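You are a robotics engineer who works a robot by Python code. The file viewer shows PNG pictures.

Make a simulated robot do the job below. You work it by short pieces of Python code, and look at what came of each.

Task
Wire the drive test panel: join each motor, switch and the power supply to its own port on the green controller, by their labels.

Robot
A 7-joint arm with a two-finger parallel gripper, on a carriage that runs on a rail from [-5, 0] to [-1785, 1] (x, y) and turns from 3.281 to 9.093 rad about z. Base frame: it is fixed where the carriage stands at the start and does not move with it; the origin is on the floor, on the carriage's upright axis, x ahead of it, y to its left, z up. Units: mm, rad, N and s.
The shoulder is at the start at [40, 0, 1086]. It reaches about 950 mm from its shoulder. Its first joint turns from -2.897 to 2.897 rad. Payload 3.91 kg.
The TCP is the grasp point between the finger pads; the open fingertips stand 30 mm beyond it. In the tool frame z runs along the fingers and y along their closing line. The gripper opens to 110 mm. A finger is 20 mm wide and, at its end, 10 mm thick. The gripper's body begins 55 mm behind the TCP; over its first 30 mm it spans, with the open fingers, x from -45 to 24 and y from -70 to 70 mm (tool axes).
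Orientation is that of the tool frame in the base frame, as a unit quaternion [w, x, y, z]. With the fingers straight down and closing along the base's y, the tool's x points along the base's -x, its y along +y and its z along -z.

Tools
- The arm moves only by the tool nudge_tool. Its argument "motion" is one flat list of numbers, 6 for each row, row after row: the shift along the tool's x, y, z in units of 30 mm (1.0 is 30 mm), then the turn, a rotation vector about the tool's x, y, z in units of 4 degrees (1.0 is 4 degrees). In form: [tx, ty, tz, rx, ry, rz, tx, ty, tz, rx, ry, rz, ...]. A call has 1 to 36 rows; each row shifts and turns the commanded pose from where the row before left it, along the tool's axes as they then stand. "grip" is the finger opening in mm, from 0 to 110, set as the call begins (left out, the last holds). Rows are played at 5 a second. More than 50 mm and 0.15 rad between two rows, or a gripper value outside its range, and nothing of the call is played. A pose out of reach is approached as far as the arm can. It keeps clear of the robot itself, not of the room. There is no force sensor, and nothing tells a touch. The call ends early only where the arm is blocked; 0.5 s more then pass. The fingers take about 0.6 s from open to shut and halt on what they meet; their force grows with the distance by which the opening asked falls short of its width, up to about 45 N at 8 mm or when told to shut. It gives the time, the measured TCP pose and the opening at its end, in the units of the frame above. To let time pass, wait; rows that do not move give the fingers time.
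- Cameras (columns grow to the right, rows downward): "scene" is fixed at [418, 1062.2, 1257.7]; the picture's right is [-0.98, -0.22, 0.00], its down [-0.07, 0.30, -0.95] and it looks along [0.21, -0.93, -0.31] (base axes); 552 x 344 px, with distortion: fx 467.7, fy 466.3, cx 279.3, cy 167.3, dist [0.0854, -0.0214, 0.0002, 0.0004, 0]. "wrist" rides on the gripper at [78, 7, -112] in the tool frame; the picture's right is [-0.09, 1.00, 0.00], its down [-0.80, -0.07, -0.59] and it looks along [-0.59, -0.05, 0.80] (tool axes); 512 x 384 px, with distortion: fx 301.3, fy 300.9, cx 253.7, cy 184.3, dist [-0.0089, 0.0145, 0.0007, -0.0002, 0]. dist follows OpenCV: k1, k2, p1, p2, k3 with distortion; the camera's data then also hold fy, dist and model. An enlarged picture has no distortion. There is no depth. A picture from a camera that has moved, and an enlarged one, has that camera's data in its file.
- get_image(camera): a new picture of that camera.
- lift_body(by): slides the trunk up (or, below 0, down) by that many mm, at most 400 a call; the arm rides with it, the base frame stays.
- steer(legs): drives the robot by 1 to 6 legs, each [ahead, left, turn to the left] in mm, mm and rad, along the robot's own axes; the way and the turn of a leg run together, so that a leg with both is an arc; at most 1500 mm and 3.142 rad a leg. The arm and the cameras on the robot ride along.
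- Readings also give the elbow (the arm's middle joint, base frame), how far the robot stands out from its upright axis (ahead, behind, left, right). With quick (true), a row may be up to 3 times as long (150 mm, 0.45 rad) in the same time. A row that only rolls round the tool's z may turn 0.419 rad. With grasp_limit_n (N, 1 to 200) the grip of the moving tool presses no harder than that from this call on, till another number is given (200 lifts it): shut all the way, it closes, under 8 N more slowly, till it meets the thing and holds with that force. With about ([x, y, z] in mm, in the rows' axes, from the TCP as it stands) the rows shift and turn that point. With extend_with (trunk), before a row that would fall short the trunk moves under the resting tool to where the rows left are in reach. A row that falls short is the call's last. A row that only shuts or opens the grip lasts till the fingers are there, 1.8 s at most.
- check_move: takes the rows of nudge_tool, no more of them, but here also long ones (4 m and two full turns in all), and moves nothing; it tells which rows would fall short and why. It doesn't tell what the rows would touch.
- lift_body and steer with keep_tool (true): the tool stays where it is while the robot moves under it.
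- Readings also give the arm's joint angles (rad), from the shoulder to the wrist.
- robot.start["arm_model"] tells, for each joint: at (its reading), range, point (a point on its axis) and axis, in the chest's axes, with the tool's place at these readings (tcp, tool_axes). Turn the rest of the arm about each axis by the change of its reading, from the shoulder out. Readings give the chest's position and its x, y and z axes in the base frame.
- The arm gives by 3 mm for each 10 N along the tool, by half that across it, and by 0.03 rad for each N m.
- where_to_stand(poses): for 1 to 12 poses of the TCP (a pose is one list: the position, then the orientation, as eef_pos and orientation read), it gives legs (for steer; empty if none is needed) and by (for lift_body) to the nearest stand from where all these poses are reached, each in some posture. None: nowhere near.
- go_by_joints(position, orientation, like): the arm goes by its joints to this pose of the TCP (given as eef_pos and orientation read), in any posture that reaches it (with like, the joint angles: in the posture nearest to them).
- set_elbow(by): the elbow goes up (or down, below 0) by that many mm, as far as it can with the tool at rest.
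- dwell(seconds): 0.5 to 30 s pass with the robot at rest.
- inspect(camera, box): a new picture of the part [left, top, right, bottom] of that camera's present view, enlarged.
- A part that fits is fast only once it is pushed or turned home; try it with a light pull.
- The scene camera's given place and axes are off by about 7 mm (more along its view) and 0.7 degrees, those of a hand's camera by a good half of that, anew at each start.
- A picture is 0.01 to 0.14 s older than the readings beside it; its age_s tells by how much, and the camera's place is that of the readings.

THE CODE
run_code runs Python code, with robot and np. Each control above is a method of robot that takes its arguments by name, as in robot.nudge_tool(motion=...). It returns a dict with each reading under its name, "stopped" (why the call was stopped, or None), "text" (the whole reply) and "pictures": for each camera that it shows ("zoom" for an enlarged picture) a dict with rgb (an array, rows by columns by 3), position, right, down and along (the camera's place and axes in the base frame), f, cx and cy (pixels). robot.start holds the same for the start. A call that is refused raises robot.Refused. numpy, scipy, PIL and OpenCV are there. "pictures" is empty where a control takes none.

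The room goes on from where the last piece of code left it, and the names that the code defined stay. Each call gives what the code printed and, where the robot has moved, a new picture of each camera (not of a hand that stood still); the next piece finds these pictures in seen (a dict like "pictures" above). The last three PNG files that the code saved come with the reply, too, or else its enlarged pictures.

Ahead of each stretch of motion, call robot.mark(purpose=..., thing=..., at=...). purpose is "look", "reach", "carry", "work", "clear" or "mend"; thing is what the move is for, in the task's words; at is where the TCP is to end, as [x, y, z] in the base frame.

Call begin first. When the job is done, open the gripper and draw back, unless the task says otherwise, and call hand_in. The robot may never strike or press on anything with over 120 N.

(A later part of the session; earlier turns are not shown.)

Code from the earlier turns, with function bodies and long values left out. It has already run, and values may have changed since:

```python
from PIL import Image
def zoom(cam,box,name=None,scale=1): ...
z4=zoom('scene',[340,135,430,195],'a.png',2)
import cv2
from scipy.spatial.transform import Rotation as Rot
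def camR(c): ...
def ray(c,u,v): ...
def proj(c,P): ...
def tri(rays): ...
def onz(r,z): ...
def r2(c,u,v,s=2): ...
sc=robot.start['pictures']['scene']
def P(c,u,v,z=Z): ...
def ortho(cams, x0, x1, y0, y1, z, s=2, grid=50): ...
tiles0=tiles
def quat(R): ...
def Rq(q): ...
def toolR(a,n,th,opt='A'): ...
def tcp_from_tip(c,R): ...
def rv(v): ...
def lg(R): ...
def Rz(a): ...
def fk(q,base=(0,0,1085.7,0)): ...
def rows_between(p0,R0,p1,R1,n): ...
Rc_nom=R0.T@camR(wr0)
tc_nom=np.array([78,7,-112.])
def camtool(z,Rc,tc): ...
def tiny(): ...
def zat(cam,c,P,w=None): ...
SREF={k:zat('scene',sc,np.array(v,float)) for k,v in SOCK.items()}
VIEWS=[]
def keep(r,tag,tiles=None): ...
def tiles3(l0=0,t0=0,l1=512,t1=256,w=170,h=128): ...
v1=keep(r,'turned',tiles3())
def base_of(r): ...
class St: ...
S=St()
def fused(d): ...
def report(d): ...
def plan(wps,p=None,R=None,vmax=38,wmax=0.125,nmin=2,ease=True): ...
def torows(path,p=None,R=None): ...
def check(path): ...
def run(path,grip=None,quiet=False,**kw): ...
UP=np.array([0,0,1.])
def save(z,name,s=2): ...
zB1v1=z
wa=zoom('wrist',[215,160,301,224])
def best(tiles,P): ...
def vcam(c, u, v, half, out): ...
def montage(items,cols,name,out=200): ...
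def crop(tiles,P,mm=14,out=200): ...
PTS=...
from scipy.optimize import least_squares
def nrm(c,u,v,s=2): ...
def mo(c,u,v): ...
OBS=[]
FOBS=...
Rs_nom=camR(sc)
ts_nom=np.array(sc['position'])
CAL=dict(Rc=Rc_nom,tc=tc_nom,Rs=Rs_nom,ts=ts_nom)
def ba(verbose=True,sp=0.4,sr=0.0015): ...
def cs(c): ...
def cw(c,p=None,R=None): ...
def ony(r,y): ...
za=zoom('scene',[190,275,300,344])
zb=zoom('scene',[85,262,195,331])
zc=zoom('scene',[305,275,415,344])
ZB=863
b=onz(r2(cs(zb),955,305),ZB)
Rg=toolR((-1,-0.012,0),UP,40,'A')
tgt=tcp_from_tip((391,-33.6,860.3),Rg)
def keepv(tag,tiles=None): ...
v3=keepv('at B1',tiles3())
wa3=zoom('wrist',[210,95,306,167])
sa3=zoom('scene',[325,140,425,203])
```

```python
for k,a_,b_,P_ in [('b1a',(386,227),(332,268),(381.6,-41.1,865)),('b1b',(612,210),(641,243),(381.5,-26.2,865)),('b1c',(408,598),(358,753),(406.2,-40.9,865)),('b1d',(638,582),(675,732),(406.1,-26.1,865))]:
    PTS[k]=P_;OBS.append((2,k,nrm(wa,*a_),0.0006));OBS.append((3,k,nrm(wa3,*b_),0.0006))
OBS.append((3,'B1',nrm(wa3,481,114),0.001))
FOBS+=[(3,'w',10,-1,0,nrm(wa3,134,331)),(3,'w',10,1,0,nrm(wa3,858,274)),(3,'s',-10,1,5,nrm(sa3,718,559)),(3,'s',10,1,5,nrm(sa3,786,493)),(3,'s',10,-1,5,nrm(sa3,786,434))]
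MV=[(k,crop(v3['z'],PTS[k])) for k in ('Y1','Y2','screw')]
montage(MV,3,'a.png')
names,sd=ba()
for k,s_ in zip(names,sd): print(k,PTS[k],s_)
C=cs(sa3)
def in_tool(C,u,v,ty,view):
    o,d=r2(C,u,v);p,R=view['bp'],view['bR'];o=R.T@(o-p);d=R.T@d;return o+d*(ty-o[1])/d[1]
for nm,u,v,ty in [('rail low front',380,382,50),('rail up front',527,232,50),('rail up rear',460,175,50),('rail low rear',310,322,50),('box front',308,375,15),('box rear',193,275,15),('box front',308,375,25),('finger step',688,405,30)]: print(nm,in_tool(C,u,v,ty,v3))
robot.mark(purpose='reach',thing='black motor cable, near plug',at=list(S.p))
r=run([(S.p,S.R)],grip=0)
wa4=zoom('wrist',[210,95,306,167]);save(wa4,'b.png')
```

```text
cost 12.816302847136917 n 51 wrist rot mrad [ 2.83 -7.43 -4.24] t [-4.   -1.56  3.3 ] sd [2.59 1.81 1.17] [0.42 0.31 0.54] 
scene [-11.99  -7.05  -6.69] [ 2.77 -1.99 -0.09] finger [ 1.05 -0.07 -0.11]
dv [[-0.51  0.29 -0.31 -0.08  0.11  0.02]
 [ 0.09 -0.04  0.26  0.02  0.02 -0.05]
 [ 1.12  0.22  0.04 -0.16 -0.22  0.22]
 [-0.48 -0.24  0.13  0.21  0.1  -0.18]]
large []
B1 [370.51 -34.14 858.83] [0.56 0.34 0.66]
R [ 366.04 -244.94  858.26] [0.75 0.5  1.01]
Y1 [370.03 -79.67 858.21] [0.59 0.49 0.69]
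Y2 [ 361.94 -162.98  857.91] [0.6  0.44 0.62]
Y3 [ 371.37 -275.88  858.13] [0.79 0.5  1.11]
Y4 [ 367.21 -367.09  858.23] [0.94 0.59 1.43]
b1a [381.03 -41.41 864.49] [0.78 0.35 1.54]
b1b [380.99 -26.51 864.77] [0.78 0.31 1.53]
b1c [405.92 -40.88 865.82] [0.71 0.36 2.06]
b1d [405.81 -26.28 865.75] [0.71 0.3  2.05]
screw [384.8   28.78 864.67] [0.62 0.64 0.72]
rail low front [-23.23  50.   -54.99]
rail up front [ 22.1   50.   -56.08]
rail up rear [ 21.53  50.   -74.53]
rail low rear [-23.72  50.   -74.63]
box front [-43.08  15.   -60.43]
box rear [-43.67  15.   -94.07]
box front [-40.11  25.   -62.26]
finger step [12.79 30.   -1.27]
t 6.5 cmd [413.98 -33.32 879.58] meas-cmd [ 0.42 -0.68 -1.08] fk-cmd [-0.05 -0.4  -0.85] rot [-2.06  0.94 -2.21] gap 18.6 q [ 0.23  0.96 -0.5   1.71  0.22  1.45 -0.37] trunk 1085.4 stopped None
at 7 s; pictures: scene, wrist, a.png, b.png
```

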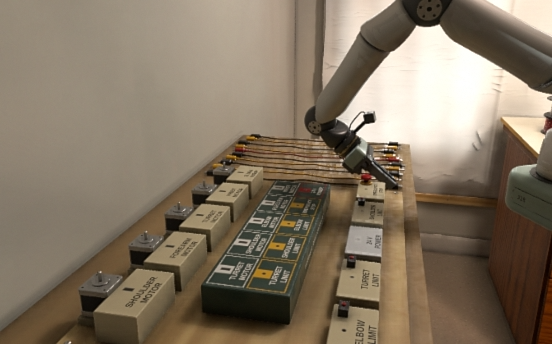

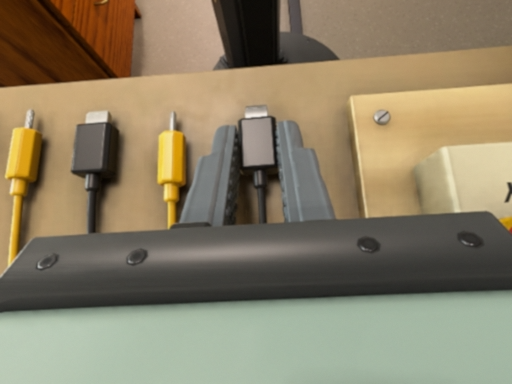

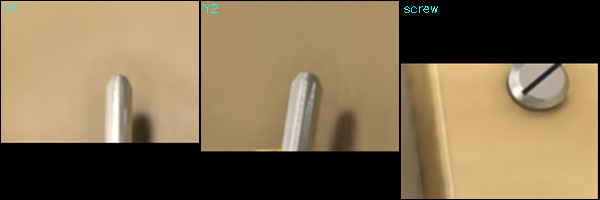

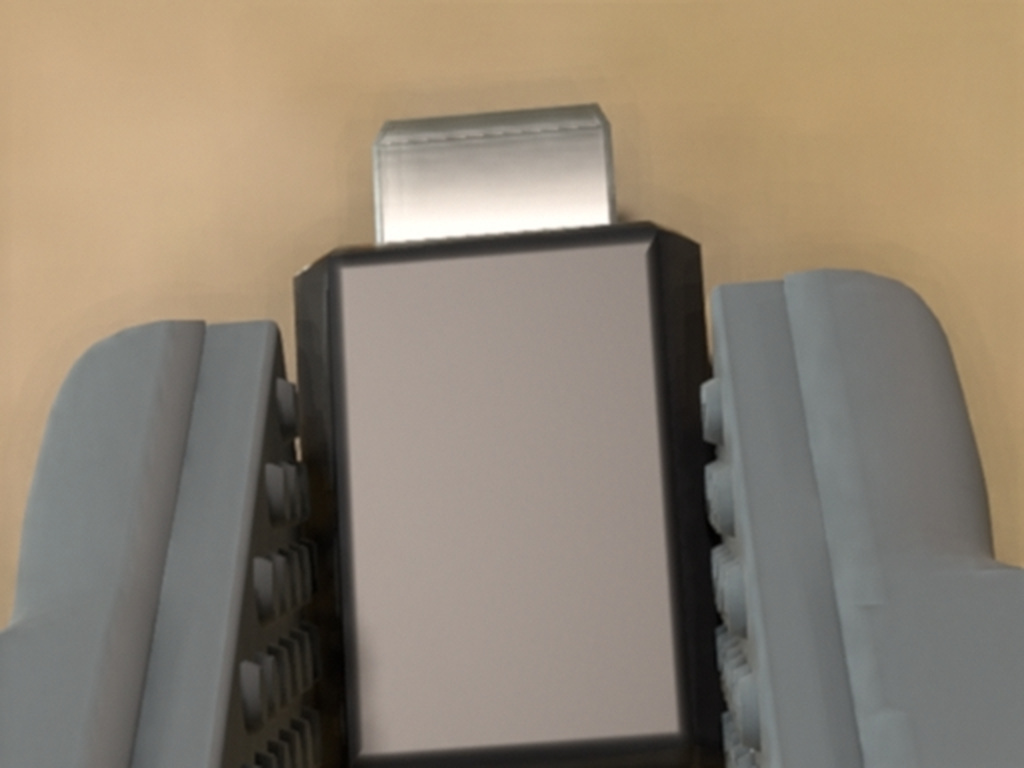

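```python
for k,(u,v) in {'Y1':(118,75),'Y2':(305,72),'screw':(538,80)}.items(): OBS.append((3,k,mo(dict(MV)[k],u,v),0.0008))
names,sd=ba()
def frame(a,n):
    a=np.array(a,float);a/=np.linalg.norm(a);n=np.array(n,float);n=n-a*(a@n);n/=np.linalg.norm(n)
    return np.c_[n,np.cross(a,n),a]      # plug axes: n, width, a (toward the tip)
def setG(o,F): S.Go=S.R.T@(np.array(o,float)-S.p); S.GF=S.R.T@F
def tool_for(o,F):
    R=F@S.GF.T; return np.array(o,float)-R@S.Go,R
def plug_now(p=None,R=None):
    p=S.p if p is None else p;R=S.R if R is None else R
    return p+R@S.Go,R@S.GF
setG((379.8,-33.6,858.2),frame((-1,-0.012,0),UP));print(S.Go,S.GF)
def Fd(az,tilt=0):
    # plug pointing down, the hand leaning toward azimuth az (deg); tilt 90 = lying, tip toward az
    h=np.array([np.cos(np.radians(az)),np.sin(np.radians(az)),0]);t=np.radians(tilt)
    return frame(np.sin(t)*h-np.cos(t)*UP,np.cos(t)*h+np.sin(t)*UP)
wps=[tool_for((383,-33,900),Fd(180,88)),tool_for((440,-28,1060),Fd(180,45)),tool_for((520,-15,1200),Fd(180,10)),tool_for((560,20,1290),Fd(180,0)),tool_for((565,90,1325),Fd(180,0))]
path=plan(wps,vmax=24);print(len(path),check(path))
robot.mark(purpose='carry',thing='black cable, first plug, to SHOULDER MOTOR port',at=list(tool_for((628,416,910),Fd(270))[0]))
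r=run(path)
```

```text
cost 13.400645885363454 n 57 wrist rot mrad [ 3.12 -6.96 -4.15] t [-4.03 -1.64  3.28] sd [2.43 1.57 1.15] [0.41 0.27 0.52] 
scene [-12.78  -7.12  -7.2 ] [ 2.66 -2.56  0.51] finger [ 1.05 -0.07 -0.09]
dv [[-0.37  0.31 -0.34 -0.08  0.09  0.01]
 [ 0.1  -0.08  0.1   0.02  0.04 -0.06]
 [ 1.02  0.23  0.09 -0.18 -0.24  0.22]
 [-0.6  -0.23  0.22  0.23  0.11 -0.16]]
large []
[ 5.59  0.13 39.93] [[ 0.77  0.    0.64]
 [-0.    1.   -0.  ]
 [-0.64  0.    0.77]]
25 every row is in reach
t 12.0 cmd [ 543.62   89.87 1359.18] meas-cmd [-0.32 -0.17  0.32] fk-cmd [-0.57  1.09  0.18] rot [-3.07  0.25 -3.25] gap 18.6 q [-0.12 -0.04 -0.42  1.57 -0.18  0.93  0.26] trunk 1085.6 stopped None
at 12 s; pictures: scene, wrist
```

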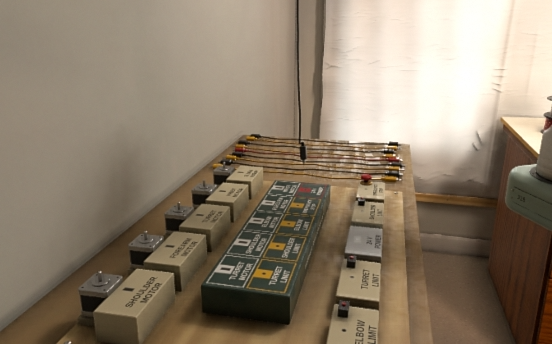

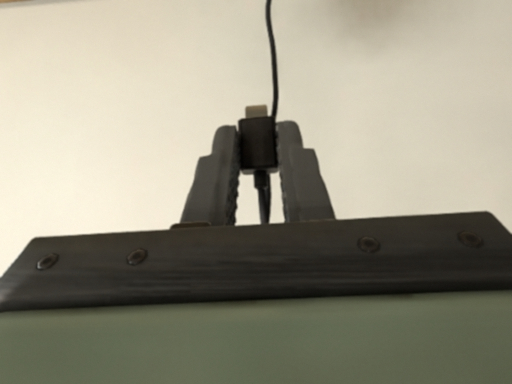

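```python
zs=zoom('scene',[255,120,355,183]);save(zs,'a.png')
for i in range(3):
    z=zoom('scene',[255,120,355,183]); 
    g=z['rgb'][:60].astype(int).sum(2); print(np.argmin(g[5]), z['age_s'])
wa5=zoom('wrist',[210,95,306,167]);save(wa5,'b.png')
print(ony(r2(cs(zs),540,470),100))
```

```text
233 0.103
239 0.066
251 0.096
[586.39 100.   943.28]
at 16 s; pictures: a.png, b.png
```

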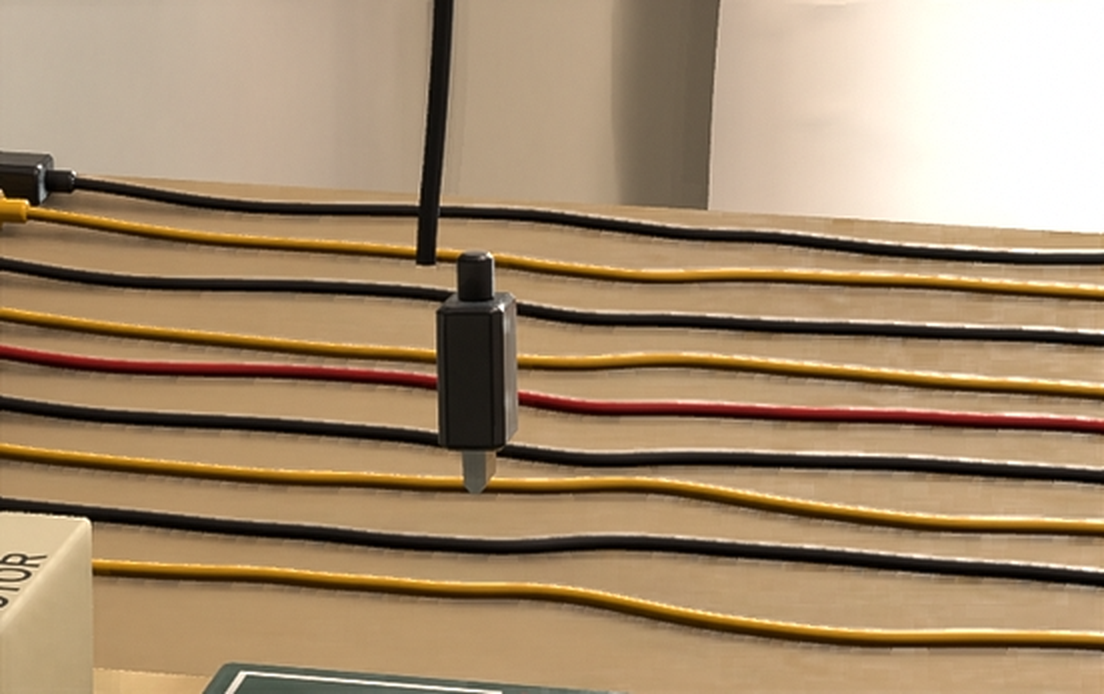

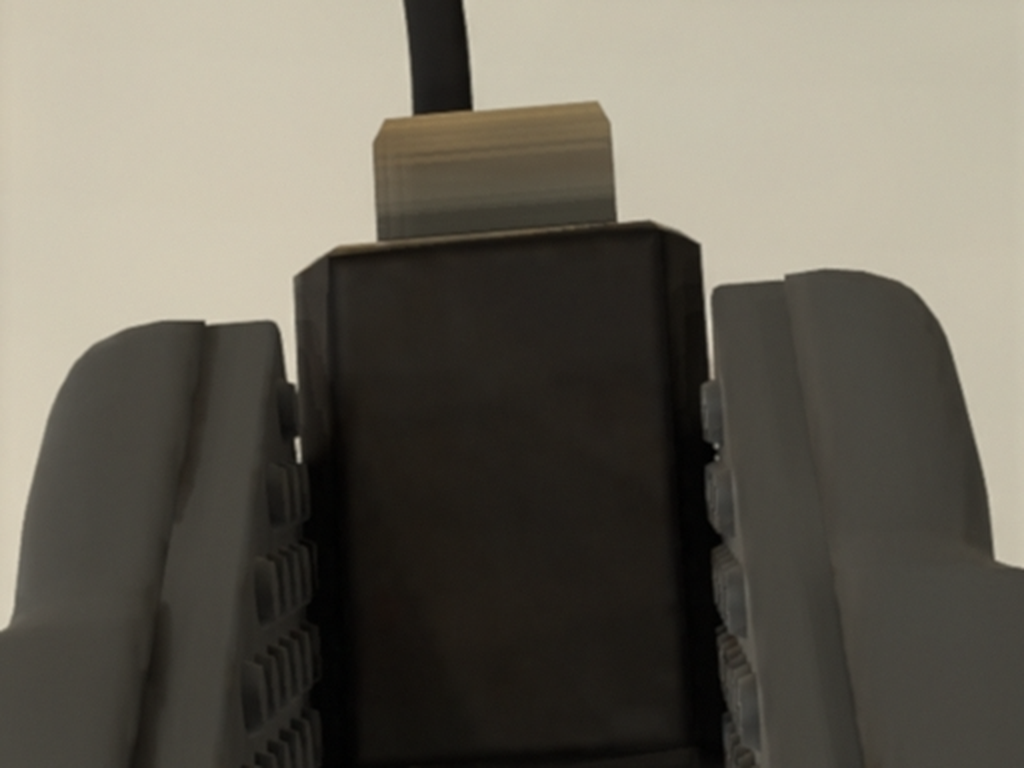

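```python
import time
out=[]
for i in range(14):
    r_=robot.get_image(camera='scene');c=r_['pictures']['scene']
    g=c['rgb'][100:130,270:330].astype(int).sum(2)
    u=270+np.argmin(g[-1]);out.append((r_.get('time'),u,round(ony(ray(cs(c),u,129),90)[0])))
print(out);tiny()
```

```text
[(None, np.int64(306), 585), (None, np.int64(306), 585), (None, np.int64(306), 585), (None, np.int64(306), 585), (None, np.int64(305), 587), (None, np.int64(305), 587), (None, np.int64(304), 589), (None, np.int64(304), 589), (None, np.int64(303), 592), (None, np.int64(302), 594), (None, np.int64(301), 596), (None, np.int64(300), 598), (None, np.int64(299), 600), (None, np.int64(298), 602)]
at 20 s; pictures: none, as the robot has not moved
```

```python
out=[]
for i in range(12):
    time.sleep(0.12)
    r_=robot.get_image(camera='scene');c=r_['pictures']['scene']
    g=c['rgb'][100:130,270:330].astype(int).sum(2)
    u=270+np.argmin(g[-1]);out.append(round(ony(ray(cs(c),u,129),90)[0]))
print(out);tiny()
```

```text
[618, 611, 602, 594, 587, 587, 594, 602, 611, 616, 613, 609]
at 25 s; pictures: none, as the robot has not moved
```

```python
wps=[tool_for((553,170,1306),Fd(180)),tool_for((550,195,1288),Fd(180)),tool_for((550,255,1228),Fd(180)),tool_for((556,370,1130),Fd(195)),tool_for((590,445,1030),Fd(235)),tool_for((628,416,960),Fd(270))]
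path=plan(wps,vmax=24);print(len(path),check(path))
r=run(path)
v4=keepv('above cS',tiles3())
zs=zoom('scene',[200,160,340,290]);save(zs,'a.png')
```

```text
27 every row is in reach
t 31.7 cmd [628.13 394.62 994.18] meas-cmd [ 0.27 -0.42 -1.38] fk-cmd [ 0.68  0.17 -0.65] rot [ 3.52 -1.69 -3.63] gap 18.6 q [ 0.59  1.07  0.95  1.25 -0.22  0.77 -1.07] trunk 1086.0 stopped None
at 32 s; pictures: scene, wrist, a.png
```

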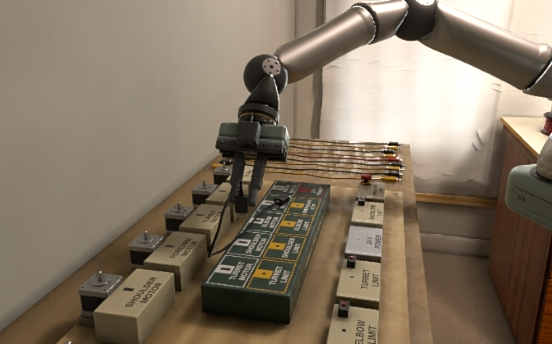

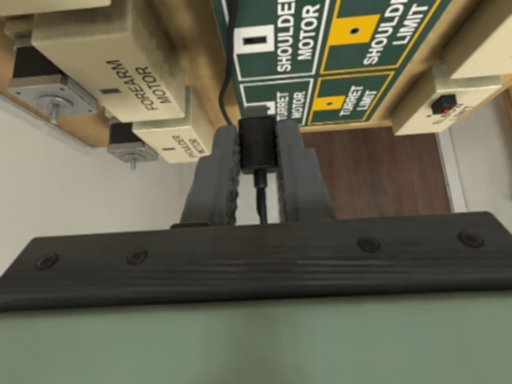

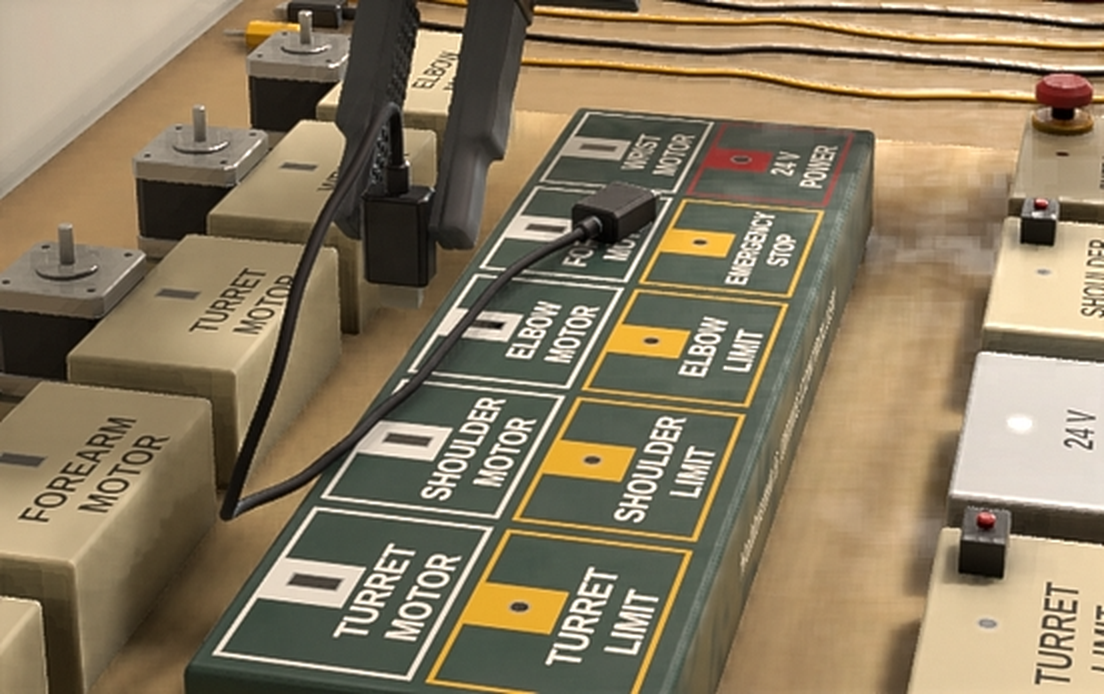

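```python
SOCK={k:np.array(v,float) for k,v in {'cT':(628,500,905),'cS':(628,416,905),'cE':(628,332,905),'cF':(628,248,905),'cW':(628,164,905),
'cTL':(571,499,905),'cSL':(571,415,905),'cEL':(571,331,905),'cES':(571,248,905),'cP':(571,164,905),
'mS':(736,576,905),'mF':(736,454,905),'mT':(736,333,905),'mW':(736,212,905),'mE':(736,90,905),
'sEL':(451,576,891),'sTL':(451,455,891),'sP':(451,334,891),'sSL':(451,212,891),'sES':(451,91,891)}.items()}
def isblack(k): return k[0]=='m' or k in('cT','cS','cE','cF','cW')
def rect(c,P,half=10,s=8):
    g=(np.arange(2*half*s)-half*s+.5)/s
    X,Y=np.meshgrid(P[0]-g,P[1]-g,indexing='ij')
    uv=proj(c,np.c_[X.ravel(),Y.ravel(),np.full(X.size,P[2])]).astype(np.float32)
    return cv2.remap(np.ascontiguousarray(c['rgb']),uv[:,0].reshape(X.shape),uv[:,1].reshape(X.shape),cv2.INTER_CUBIC),X,Y
def findsock(c,k,P=None):
    # centre of the socket's mark in picture c (a calibrated camera), as a point on the lid's plane
    P=np.array(SOCK[k] if P is None else P,float);hx,hy=(7.6,4.1) if isblack(k) else ((3.9,3.9) if k in('cP','sP') else (3.1,3.1))
    im,X,Y=rect(c,P,16);f=im.astype(np.float32);s=8
    g=(np.arange(-int((hx+1.5)*s),int((hx+1.5)*s)+1)/s)[:,None];h=(np.arange(-int((hy+1.5)*s),int((hy+1.5)*s)+1)/s)[None,:]
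    dist=np.maximum(np.abs(g)-hx,np.abs(h)-hy) if isblack(k) else np.hypot(g,h)-hx
    T=((dist<0)*1.-((dist>0)&(dist<1.4))*((dist<0).sum()/((dist>0)&(dist<1.4)).sum())).astype(np.float32)
    sc_=np.sqrt(sum(cv2.filter2D(f[...,i],-1,T)**2 for i in range(3)));sc_[np.hypot(X-P[0],Y-P[1])>4.5]=0
    i,j=np.unravel_index(sc_.argmax(),sc_.shape);C0=np.array([X[i,j],Y[i,j],P[2]])
    for it in range(3):   # refine by point symmetry
        im,X,Y=rect(c,C0,12);f=im.astype(np.float32)
        d=np.maximum(np.abs(X-C0[0])-hx,np.abs(Y-C0[1])-hy) if isblack(k) else np.hypot(X-C0[0],Y-C0[1])-hx
        bg=np.median(f[(d>0.8)&(d<1.6)],0);w=np.linalg.norm(f-bg,axis=2);w=np.clip(w/np.median(w[d<-1.2]),0,1)*(d<1.0);w[w<0.15]=0
        C0=np.array([(w*X).sum()/w.sum(),(w*Y).sum()/w.sum(),P[2]])
    im,X,Y=rect(c,C0,12);im=im.copy();m=96
    if isblack(k): cv2.rectangle(im,(int(m-hy*s),int(m-hx*s)),(int(m+hy*s)-1,int(m+hx*s)-1),(255,0,0),1)
    else: cv2.circle(im,(m,m),int(hx*s),(255,0,0),1)
    return C0,dict(rgb=im)
def addobs(view,k,c,C0,sg):
    global OBS
    OBS=[o for o in OBS if not(o[0]==view and o[1]==k)]
    u,v=proj(c,C0)[0];OBS.append((view,k,nrm(c,u,v,1),sg));PTS.setdefault(k,C0.copy())
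items=[]
for k in SOCK:
    c=cs(SREF[k]);C0,im=findsock(c,k);items.append((k,im));addobs('s',k,c,C0,0.00025);SOCK[k]=C0
    print(k,C0,end='; ')
montage(items,7,'a.png',192)
def wz(P,w=86):
    c=cw(robot.get_image(camera='wrist')['pictures']['wrist']);return cw(zat('wrist',c,np.array(P,float),w))
items=[];WV={}
for k in ('cS','cSL','cTL','mS','mF','sEL'):
    c=wz(SOCK[k]);C0,im=findsock(c,k);items.append((k,im));WV[k]=(c,C0);print('\n',k,C0-SOCK[k],end='')
montage(items,7,'b.png',192)
```

```text
cT [628.14 499.16 905.  ]; cS [628.13 415.04 905.  ]; cE [628.   331.31 905.  ]; cF [627.93 247.41 905.  ]; cW [627.8  163.34 905.  ]; cTL [571.31 498.57 905.  ]; cSL [571.22 414.71 905.  ]; cEL [571.15 330.81 905.  ]; cES [571.07 246.91 905.  ]; cP [571.  162.9 905. ]; mS [735.64 575.79 905.  ]; mF [735.53 454.03 905.  ]; mT [735.31 332.62 905.  ]; mW [735.32 210.73 905.  ]; mE [735.13  89.27 905.  ]; sEL [450.98 576.5  891.  ]; sTL [450.93 454.88 891.  ]; sP [450.69 333.55 891.  ]; sSL [450.77 211.8  891.  ]; sES [450.65  90.31 891.  ]; 
 cS [ 1.61 -1.11  0.  ]
 cSL [-2.54  5.98  0.  ]
 cTL [-3.99 -1.52  0.  ]
 mS [0.33 6.83 0.  ]
 mF [0.75 5.05 0.  ]
 sEL [-2.49  2.11  0.  ]
at 32 s; pictures: a.png, b.png
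```

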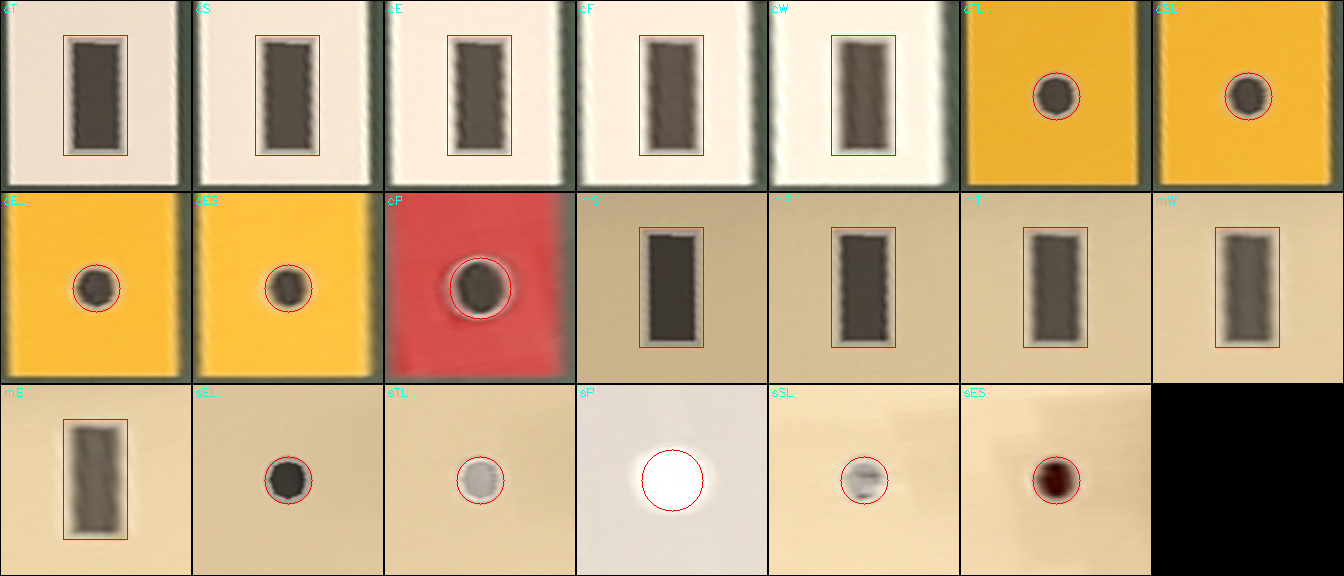

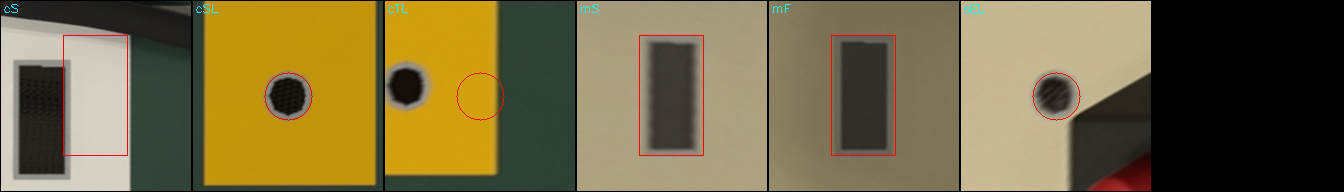

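```python
items=[]
for k,d in (('cS',(-1.5,6,0)),('cTL',(-2.7,8,0))):
    c=WV[k][0];C0,im=findsock(c,k,SOCK[k]+d);items.append((k,im));WV[k]=(c,C0);print(k,C0-SOCK[k])
montage(items,7,'b.png',192)
for k,(c,C0) in WV.items(): addobs(4,k,c,C0,0.0004 if k!='sEL' else 0.001)
GROUPS=[['cT','cS','cE','cF','cW'],['cTL','cSL','cEL','cES','cP'],['mS','mF','mT','mW','mE'],['sEL','sTL','sP','sSL','sES']]
def ba(verbose=True,sp=0.5,sr=0.002):
    names=sorted({o[1] for o in OBS}); vs=sorted({o[0] for o in OBS if o[0]!='s'}|{o[0] for o in FOBS})
    ni={k:i for i,k in enumerate(names)};vi={k:i for i,k in enumerate(vs)};nv=len(vs)
    CP=np.array([VIEWS[k]['cp'] for k in vs]);CR=np.array([VIEWS[k]['cR'] for k in vs])
    oi=np.array([ni[o[1]] for o in OBS]);ov=np.array([nv if o[0]=='s' else vi[o[0]] for o in OBS]);oxy=np.array([o[2] for o in OBS]);osg=np.array([o[3] for o in OBS])
    G=np.array([[ni[k] for k in g] for g in GROUPS]);pins=[ni[k] for k in ('Y1','Y2','Y3','Y4','R')]
    def un(x): return Rc_nom@rv(x[0:3]),tc_nom+x[3:6],Rs_nom@rv(x[6:9]),ts_nom+x[9:12],x[12:15],x[15:15+6*nv].reshape(-1,6),x[15+6*nv:].reshape(-1,3)
    def res(x):
        Rc,tc,Rs,ts,fg,dv,Pw=un(x);out=[x[0:3]/0.006,x[3:6]/3.5,x[6:9]/0.01,x[9:12]/8,(fg-[0.7,0,0])/[0.5,0.5,0.5],(dv/[sr,sr,sr,sp,sp,sp]).ravel()]
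        TP=CP+dv[:,3:];TR=CR@Rot.from_rotvec(dv[:,:3]).as_matrix()
        KP=np.r_[TP+TR@tc,[ts]];KR=np.r_[TR@Rc,[Rs]]
        q=np.einsum('nji,nj->ni',KR[ov],Pw[oi]-KP[ov]);out.append(((q[:,:2]/q[:,2:]-oxy)/osg[:,None]).ravel())
        for v,cam,fx,sy,ou,xy in FOBS:
            X=np.array([fx+np.sign(fx)*fg[1],sy*(VIEWS[v]['gap']/2+fg[0]+ou),30+fg[2]])
            q=Rc.T@(X-tc) if cam=='w' else Rs.T@(TP[vi[v]]+TR[vi[v]]@X-ts)
            out.append((q[:2]/q[2]-xy)/(0.001 if cam=='w' else 0.0006))
        g=Pw[G];out.append((np.diff(g,2,axis=1)/0.1).ravel());out.append((g[:,0,2]-g[:,4,2])/0.3);out.append((g[0,:,2]-g[1,:,2])/0.1)
        out.append((Pw[pins,2]-Pw[pins,2].mean())/0.3)
        return np.concatenate(out)
    x0=np.r_[np.zeros(15+6*nv),np.array([PTS[k] for k in names],float).ravel()]
    so=least_squares(res,x0,x_scale='jac',loss='soft_l1',f_scale=2.5)
    Rc,tc,Rs,ts,fg,dv,Pw=un(so.x);CAL.update(Rc=Rc,tc=tc,Rs=Rs,ts=ts,fg=fg)
    for k in names:
        PTS[k]=Pw[ni[k]]
        if k in SOCK: SOCK[k]=PTS[k].copy()
    for k,i in vi.items(): VIEWS[k]['bp'],VIEWS[k]['bR']=VIEWS[k]['cp']+dv[i,3:],VIEWS[k]['cR']@rv(dv[i,:3])
    sd=np.sqrt(np.diag(np.linalg.inv(so.jac.T@so.jac)))
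    if verbose:
        print('cost %.1f'%so.cost,'n',len(so.fun)-len(x0),'wrist',so.x[:3]*1e3,so.x[3:6],'sd',sd[:3]*1e3,sd[3:6],'\nscene',so.x[6:9]*1e3,so.x[9:12],'finger',fg)
        print('dv',np.c_[dv[:,:3]*1e3,dv[:,3:]][-4:])
        rr=so.fun[15+6*nv:15+6*nv+2*len(OBS+FOBS)].reshape(-1,2)
        print('large',[(o[:2],rr[i].round(1)) for i,o in enumerate(OBS+FOBS) if np.abs(rr[i]).max()>2])
    return names,sd[15+6*nv:].reshape(-1,3)
names,sd=ba()
for k,s_ in zip(names,sd): 
    if k in('cT','cS','cW','cTL','cP','mS','mF','mE','sEL','sES','Y1','Y4','screw'): print(k,PTS[k],s_)
```

```text
cS [-1.38  5.65  0.  ]
cTL [-2.77  7.7   0.  ]
cost 14.7 n 99 wrist [ 2.13 -7.86 -4.64] [-3.93 -1.47  3.45] sd [1.79 1.52 1.07] [0.32 0.25 0.5 ] 
scene [-11.79  -9.07  -3.51] [ 0.3  -2.97  0.62] finger [ 1.04 -0.07 -0.05]
dv [[-0.22  0.18 -0.23 -0.06  0.08 -0.07]
 [ 1.45 -0.08 -0.09 -0.26 -0.3   0.3 ]
 [-0.66 -0.28  0.46  0.35 -0.03 -0.07]
 [ 1.23  0.39  0.16  0.04  0.07 -0.22]]
large []
Y1 [369.99 -79.63 858.23] [0.49 0.37 0.58]
Y4 [ 367.52 -367.02  858.14] [0.71 0.57 0.63]
cP [570.07 166.77 907.45] [0.49 0.95 0.75]
cS [626.84 417.52 907.48] [0.51 0.85 0.75]
cT [626.84 501.14 907.49] [0.56 1.13 0.75]
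cTL [570.11 501.08 907.51] [0.56 1.08 0.75]
cW [626.78 166.67 907.45] [0.66 1.   0.75]
mE [734.26  91.24 907.31] [1.1  1.06 0.82]
mF [734.32 455.37 907.33] [0.79 1.08 0.8 ]
mS [734.34 576.76 907.32] [0.77 1.5  0.81]
sEL [450.48 576.56 891.63] [0.94 1.28 0.85]
sES [450.5   90.82 891.64] [0.44 1.75 0.9 ]
screw [384.67  28.56 864.94] [0.51 0.44 0.64]
at 32 s; pictures: b.png
```

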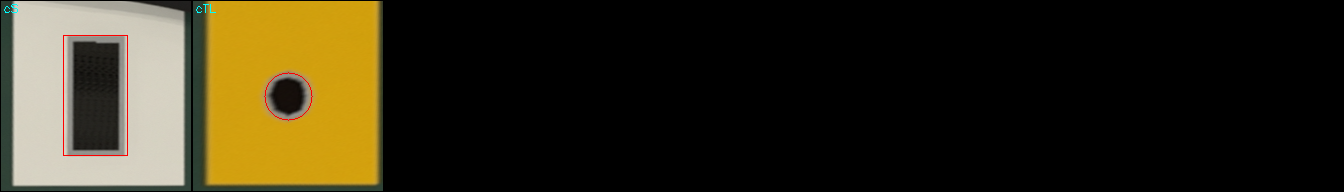

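```python
from scipy.ndimage import map_coordinates, gaussian_filter
def ring(r,a,n=16,ph=0): t=ph+np.arange(n)*2*np.pi/n;return np.c_[r*np.cos(t),r*np.sin(t),np.full(n,a)]
def rectv(hn,hw,a,ch=0): 
    return np.array([[sn*x,sw*y,a] for sn in(1,-1) for sw in (1,-1) for x,y in ([(hn,hw)] if ch==0 else [(hn-ch,hw),(hn,hw-ch)])])
MOD={'B':dict(L=9.5,pin=np.r_[rectv(2.5,6,0),rectv(2.5,6,7.4),rectv(1.1,5.45,9.5)],body=np.r_[rectv(6.2,9.2,0,2),rectv(7,10,-1,2.2),rectv(7,10,-26.6,2.2),rectv(6.2,9.2,-27.5,2)],tail=np.r_[ring(3.6,-27.5),ring(3.6,-36.5)]),
 'Y':dict(L=13.3,pin=np.r_[ring(1.75,0),ring(1.75,11.8),ring(0.9,13.3)],body=np.r_[ring(6.6,0,8,np.pi/8),ring(7.58,-1,8,np.pi/8),ring(7.58,-27,8,np.pi/8),ring(6.6,-28,8,np.pi/8)],tail=np.r_[ring(3.3,-28),ring(3.3,-37)]),
 'R':dict(L=9.5,pin=np.r_[ring(2.75,0),ring(2.75,7.8),ring(1.7,9.5)],body=np.r_[ring(6.6,0,8,np.pi/8),ring(7.58,-1,8,np.pi/8),ring(7.58,-27,8,np.pi/8),ring(6.6,-28,8,np.pi/8)],tail=np.r_[ring(3.3,-28),ring(3.3,-37)])}
def sil(c,o,F,kind,amin=-4,step=2.):
    M=MOD[kind];H={}
    for k in('pin','body'):
        uv=proj(c,o+M[k]@F.T);idx=cv2.convexHull(uv.astype(np.float32),returnPoints=False).ravel();H[k]=(uv[idx],M[k][idx])
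    pts=[];nr=[];X=[];part=[]
    for k,ok in(('pin','body'),('body','pin')):
        uv,V=H[k];oth=H[ok][0].astype(np.float32)
        for i in range(len(uv)):
            a,b=uv[i],uv[(i+1)%len(uv)];L=np.linalg.norm(b-a)
            if L<1e-6: continue
            n=max(int(L/step),1)
            for t in (np.arange(n)+.5)/n:
                p=a+(b-a)*t;x=V[i]+(V[(i+1)%len(uv)]-V[i])*t
                if x[2]<amin or cv2.pointPolygonTest(oth,(float(p[0]),float(p[1])),True)>-1.5: continue
                pts.append(p);nr.append(np.array([b[1]-a[1],a[0]-b[0]])/L);X.append(x);part.append(k=='pin')
    return np.array(pts),np.array(nr),np.array(X),np.array(part)
def grads(c,sg=1.0):
    f=np.sqrt(c['rgb'].astype(np.float32)+8)
    return [(gaussian_filter(f[...,i],sg,order=(0,1)),gaussian_filter(f[...,i],sg,order=(1,0))) for i in range(3)]
def escore(G,p,n):
    e=sum((map_coordinates(gx,[p[...,1],p[...,0]],order=1,mode='nearest')*n[...,0]+map_coordinates(gy,[p[...,1],p[...,0]],order=1,mode='nearest')*n[...,1])**2 for gx,gy in G)
    return np.sqrt(np.sqrt(e)+0.05)
def fit2d(c,o,F,kind,mm=2.5,amin=-4):
    p,n,X,part=sil(c,o,F,kind,amin);G=grads(c);k=c['f']/((o-c['position'])@c['along']);best_=np.zeros(2)
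    for rad,st in((mm*k,max(0.6,mm*k/30)),(1.2,0.1)):
        g=np.arange(-rad,rad+1e-6,st);Sx=np.stack(np.meshgrid(g,g),-1).reshape(-1,2)+best_
        sc_=escore(G,p[None]+Sx[:,None],n[None]).mean(1);best_=Sx[sc_.argmax()]
    return best_,p+best_
def overlay(c,P,pts,mm=16,out=420,marks=()):
    u,v=proj(c,P)[0];half=mm*c['f']/((P-c['position'])@c['along']);d=vcam(c,u,v,half,out);s=out/(2*half)
    for q in pts[::2]: cv2.circle(d['rgb'],(int(round((q[0]-u)*s+out/2)),int(round((q[1]-v)*s+out/2))),0,(0,255,0),2)
    for Q in marks:
        cv2.polylines(d['rgb'],[np.round(proj(d,Q)*8).astype(np.int32)],True,(255,0,0),1,cv2.LINE_AA,3)
    return d
def sockoutline(k,C0):
    if isblack(k): return C0+np.array([[7.6,4,0],[7.6,-4,0],[-7.6,-4,0],[-7.6,4,0]])
    return C0+ring(3.9 if k in('cP','sP') else 3.1,0,24)
def sz(P,w=92): return cs(zat('scene',cs(sc),np.array(P,float),w))
def measure(k,kind,name='a.png',use_scene_ref=True):
    o,F=plug_now();tip=o+MOD[kind]['L']*F[:,2];Ps=SOCK[k];mid=(tip+Ps)/2+[0,0,4]
    A=[];b=[];items=[];info={}
    for cam,c in(('w',wz(mid)),('s',sz(mid))):
        sh,pts=fit2d(c,o,F,kind,mm=2.0 if cam=='w' else 3.0,amin=-4 if cam=='w' else -8)
        C0,_=findsock(c,k)
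        if cam=='s':
            cr=cs(SREF[k]);C1,_=findsock(cr,k);print('scene socket now-ref',C0-C1)
            if use_scene_ref: C0=C1
        ds=proj(c,C0)[0]-proj(c,Ps)[0]
        J=np.array([(proj(c,tip+e)[0]-proj(c,tip)[0]) for e in np.eye(3)]).T;kk=np.linalg.norm(J[0]);wgt=1/kk
        A.append(J*wgt);b.append((sh-ds)*wgt);print(cam,'plug shift mm',sh/kk,'socket shift mm',ds/kk)
        items.append((cam,overlay(c,mid,pts,marks=[sockoutline(k,C0)])));info[cam]=(c,C0,sh)
    A=np.vstack(A);b=np.concatenate(b);e=np.linalg.lstsq(np.r_[A/0.15,np.eye(3)/1.5],np.r_[b/0.15,0,0,0],rcond=None)[0]
    d=tip+e-Ps;print('tip - socket',d,'correction',e,'resid',A@e-b)
    montage(items,2,name,420);S.info=info
    return d
tp=tool_for(SOCK['cS']+[0,0,13.5],Fd(270))
r=run(plan([tp],vmax=16))
d=measure('cS','B')
```

```text
t 33.0 cmd [626.97 396.13 955.16] meas-cmd [-0.87  1.87 -1.56] fk-cmd [-0.05  1.52 -0.65] rot [ 3.52  0.97 -2.66] gap 18.6 q [ 0.59  1.13  0.93  1.27 -0.23  0.7  -1.09] trunk 1086.0 stopped None
w plug shift mm [-0.07 -0.39] socket shift mm [ 0.39 -0.3 ]
scene socket now-ref [-1.27 -0.49  0.  ]
s plug shift mm [0.54 0.39] socket shift mm [-0.   -0.05]
tip - socket [-0.04 -0.03  3.69] correction [-0.04 -0.03 -0.31] resid [ 0.47 -0.21 -0.49 -0.17]
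at 33 s; pictures: scene, wrist, a.png
```

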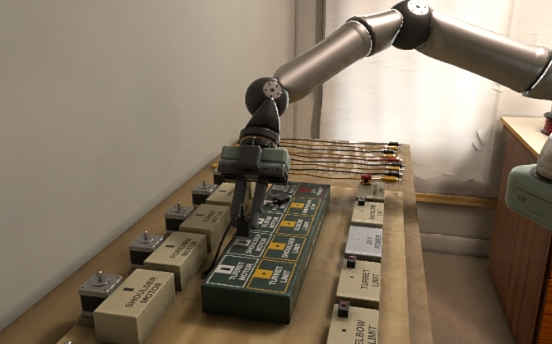

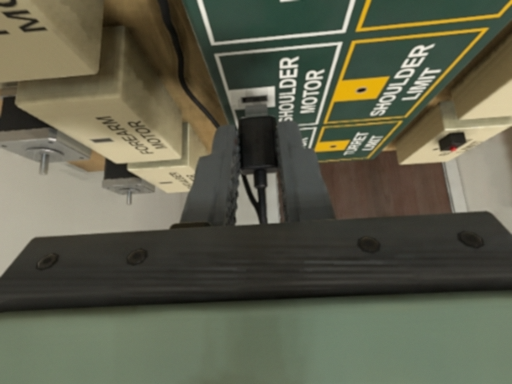

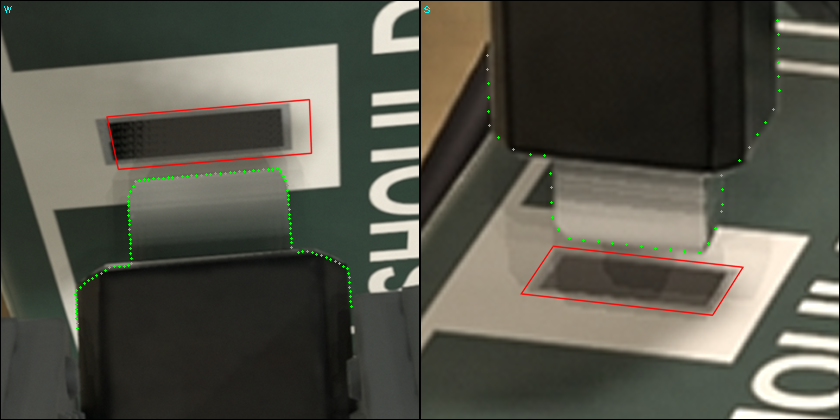

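```python
def sockpts(k):
    P=[];T=[]
    if isblack(k):
        for hx,hy in((6.65,2.85),(7.35,3.55)):
            for x in np.linspace(-hx+.4,hx-.4,24):
                for s_ in(1,-1): P.append((x,s_*hy,0));T.append((1,0,0))
            for y in np.linspace(-hy+.4,hy-.4,16):
                for s_ in(1,-1): P.append((s_*hx,y,0));T.append((0,1,0))
    else:
        for r_ in((3.15,3.85) if k in('cP','sP') else (2.2,2.9)):
            for t in np.arange(48)*np.pi/24: P.append((r_*np.cos(t),r_*np.sin(t),0));T.append((-np.sin(t),np.cos(t),0))
    return np.array(P),np.array(T,float)
def fitsock(c,k,P0=None,occ=None,mm=2.2):
    P0=SOCK[k] if P0 is None else P0;P,T=sockpts(k);p=proj(c,P0+P);t=proj(c,P0+P+T*0.1)-p;t/=np.linalg.norm(t,axis=1)[:,None];n=np.c_[t[:,1],-t[:,0]]
    G=grads(c,0.8);kk=c['f']/((P0-c['position'])@c['along']);mask=np.ones(c['rgb'].shape[:2],np.float32)
    for h in occ or []: cv2.fillConvexPoly(mask,np.round(h).astype(np.int32),0)
    mask=cv2.erode(mask,np.ones((5,5)));best_=np.zeros(2)
    for rad,st in((mm*kk,max(0.4,mm*kk/30)),(1.0,0.1)):
        g=np.arange(-rad,rad+1e-6,st);Sx=np.stack(np.meshgrid(g,g),-1).reshape(-1,2)+best_;q=p[None]+Sx[:,None]
        m=map_coordinates(mask,[q[...,1],q[...,0]],order=0,mode='nearest')
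        sc_=(escore(G,q,n[None])**2*m).sum(1)/(m.sum(1)+20);best_=Sx[sc_.argmax()]
    return onz(ray(c,*(proj(c,P0)[0]+best_)),P0[2])
def sockoutline(k,C0):
    if isblack(k): return C0+np.array([[7.35,3.55,0],[7.35,-3.55,0],[-7.35,-3.55,0],[-7.35,3.55,0]])
    return C0+ring(3.85 if k in('cP','sP') else 2.9,0,24)
def measure(k,kind,name='a.png',use_scene_ref=True,cams='ws',wmm=2.0,smm=3.0):
    o,F=plug_now();tip=o+MOD[kind]['L']*F[:,2];Ps=SOCK[k];mid=(tip+Ps)/2+[0,0,4]
    A=[];b=[];items=[];info={}
    for cam in 'ws':
        c=wz(mid) if cam=='w' else sz(mid)
        sh,pts=fit2d(c,o,F,kind,mm=wmm if cam=='w' else smm,amin=-4 if cam=='w' else -8)
        occ=[cv2.convexHull((proj(c,o+MOD[kind][pp]@F.T)+sh).astype(np.float32))[:,0] for pp in('pin','body')]
        if cam=='s' and use_scene_ref: C0,_=findsock(cs(SREF[k]),k)
        else: C0=fitsock(c,k,occ=occ)
        ds=proj(c,C0)[0]-proj(c,Ps)[0]
        J=np.array([(proj(c,tip+e)[0]-proj(c,tip)[0]) for e in np.eye(3)]).T;kk=np.linalg.norm(J[0]);wgt=1/kk
        if cam in cams: A.append(J*wgt);b.append((sh-ds)*wgt)
        print(cam,'plug shift mm',sh/kk,'socket shift mm',ds/kk)
        items.append((cam,overlay(c,mid,pts,marks=[sockoutline(k,C0)])));info[cam]=(c,C0,sh)
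    A=np.vstack(A);b=np.concatenate(b);e=np.linalg.lstsq(np.r_[A/0.15,np.eye(3)/1.5],np.r_[b/0.15,0,0,0],rcond=None)[0]
    d=tip+e-Ps;print('tip - socket',d,'correction',e,'resid',A@e-b)
    montage(items,2,name,420);S.info=info
    return d
d=measure('cS','B')
```

```text
w plug shift mm [-0.07 -0.39] socket shift mm [-0.78 -0.34]
s plug shift mm [0.54 0.39] socket shift mm [-0.   -0.05]
tip - socket [-0.69  0.4   3.8 ] correction [-0.69  0.4  -0.2 ] resid [-0.01 -0.    0.   -0.  ]
at 33 s; pictures: a.png
```

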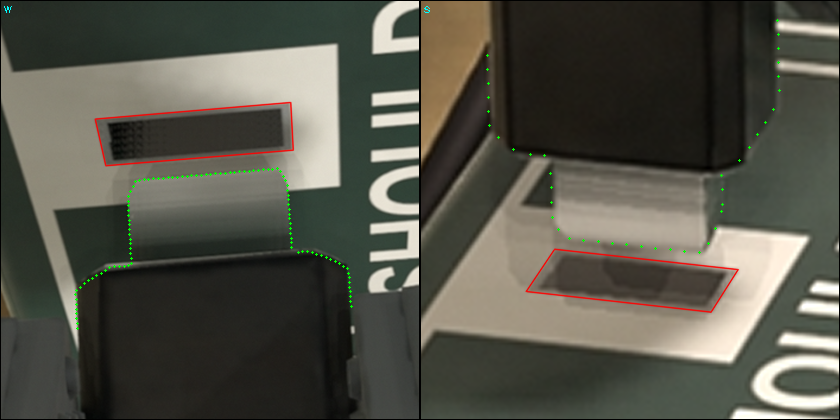

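```python
def shift(v,**kw):
    return run(plan([(S.p+np.array(v,float),S.R)],vmax=kw.pop('vmax',6)),**kw)
def depth_check(k,kind,name='a.png'):
    # where the plug's body is, against the socket, in both cameras
    o,F=plug_now();mid=SOCK[k]+[0,0,7];items=[];A=[];b=[]
    for cam in 'ws':
        c=wz(mid) if cam=='w' else sz(mid)
        p,n,X,part=sil(c,o,F,kind,-4 if cam=='w' else -10);m=~part;G=grads(c);kk=c['f']/((o-c['position'])@c['along']);best_=np.zeros(2)
        if cam=='s':
            for rad,st in((5*kk,0.5),(1.0,0.1)):
                g=np.arange(-rad,rad+1e-6,st);Sx=np.stack(np.meshgrid(g,g),-1).reshape(-1,2)+best_
                best_=Sx[escore(G,p[m][None]+Sx[:,None],n[m][None]).mean(1).argmax()]
            print('scene body shift mm (right, down)',best_/kk)
        items.append((cam,overlay(c,mid,p[m]+best_,mm=20)))
    montage(items,2,name,420);print('nominal face above lid',o[2]-SOCK[k][2])
robot.mark(purpose='carry',thing='black cable, first plug: stand it in the SHOULDER MOTOR port to regrip',at=list(S.p-d-[0,0,6]))
p_=S.p.copy()
path=[(p_-[d[0],d[1],1.5],S.R),(p_-[d[0],d[1],3.5],S.R),(p_-[d[0],d[1],6.5],S.R),(p_-[d[0],d[1],d[2]+6],S.R)]
r=run(path)
depth_check('cS','B')
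```

```text
t 34.0 cmd [627.66 395.74 945.36] meas-cmd [-0.56  1.66  1.24] fk-cmd [-0.73  0.66  0.63] rot [ 4.85 -3.02 -4.11] gap 18.6 q [ 0.59  1.14  0.93  1.27 -0.23  0.69 -1.1 ] trunk 1086.1 stopped None
scene body shift mm (right, down) [ 0.15 -2.57]
nominal face above lid 3.7019787433714555
at 34 s; pictures: scene, wrist, a.png
```

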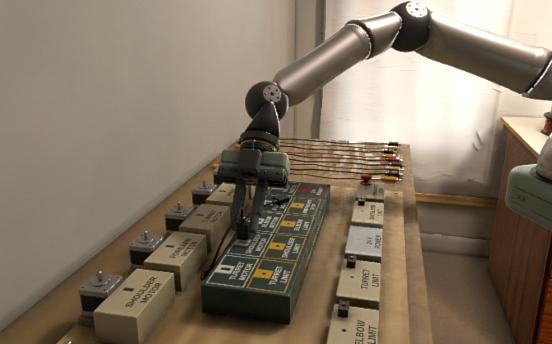

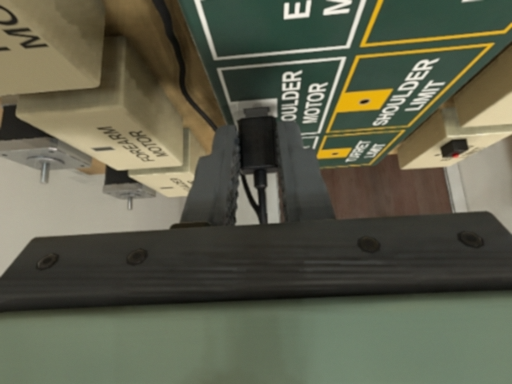

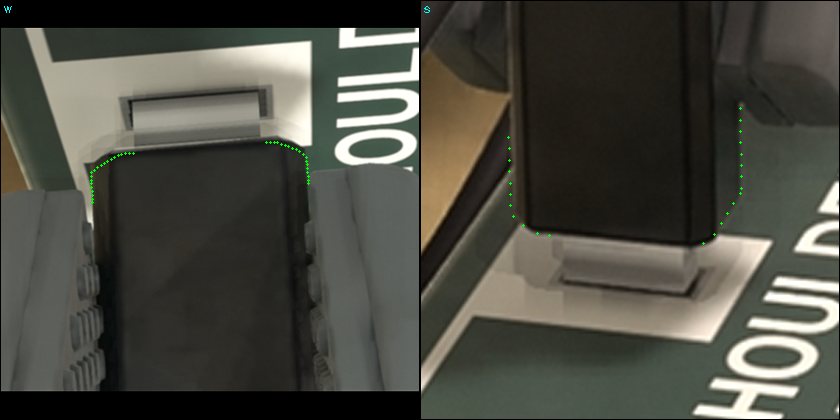

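```python
r=shift([0,0,-2.0])
depth_check('cS','B')
```

```text
t 34.9 cmd [627.66 395.74 943.36] meas-cmd [0.64 0.76 2.34] fk-cmd [-0.26  1.16  1.87] rot [6.17 3.38 7.25] gap 18.6 q [ 0.59  1.15  0.93  1.26 -0.23  0.71 -1.11] trunk 1086.0 stopped None
scene body shift mm (right, down) [ 0.13 -3.13]
nominal face above lid 1.7019787433714555
at 35 s; pictures: scene, wrist, a.png
```

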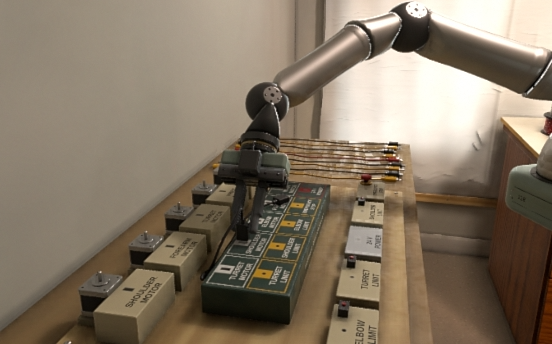

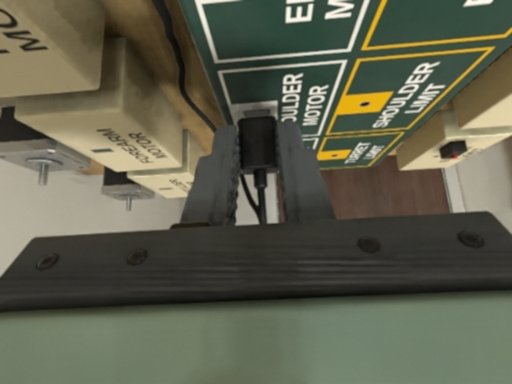

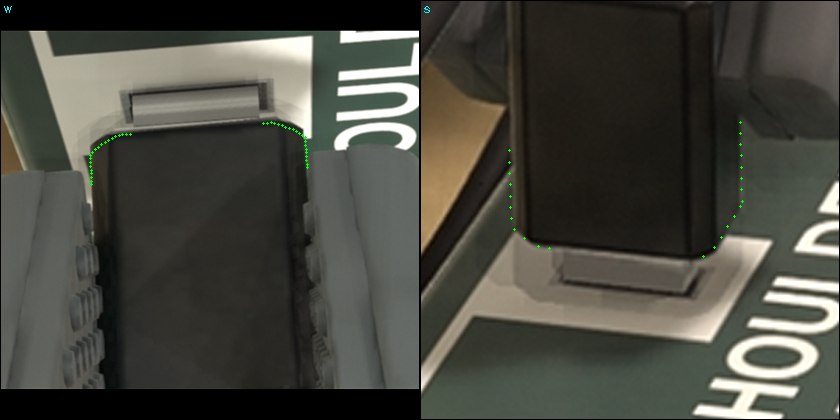

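```python
r=shift([0,0,3.7])
depth_check('cS','B')
```

```text
t 35.6 cmd [627.66 395.74 947.06] meas-cmd [ 0.64  1.06 -1.26] fk-cmd [1.04 0.77 0.25] rot [ 0.38 -0.48  1.33] gap 18.6 q [ 0.58  1.14  0.93  1.26 -0.23  0.71 -1.1 ] trunk 1085.9 stopped None
scene body shift mm (right, down) [0.18 0.36]
nominal face above lid 5.401978743371501
at 36 s; pictures: scene, wrist, a.png
```

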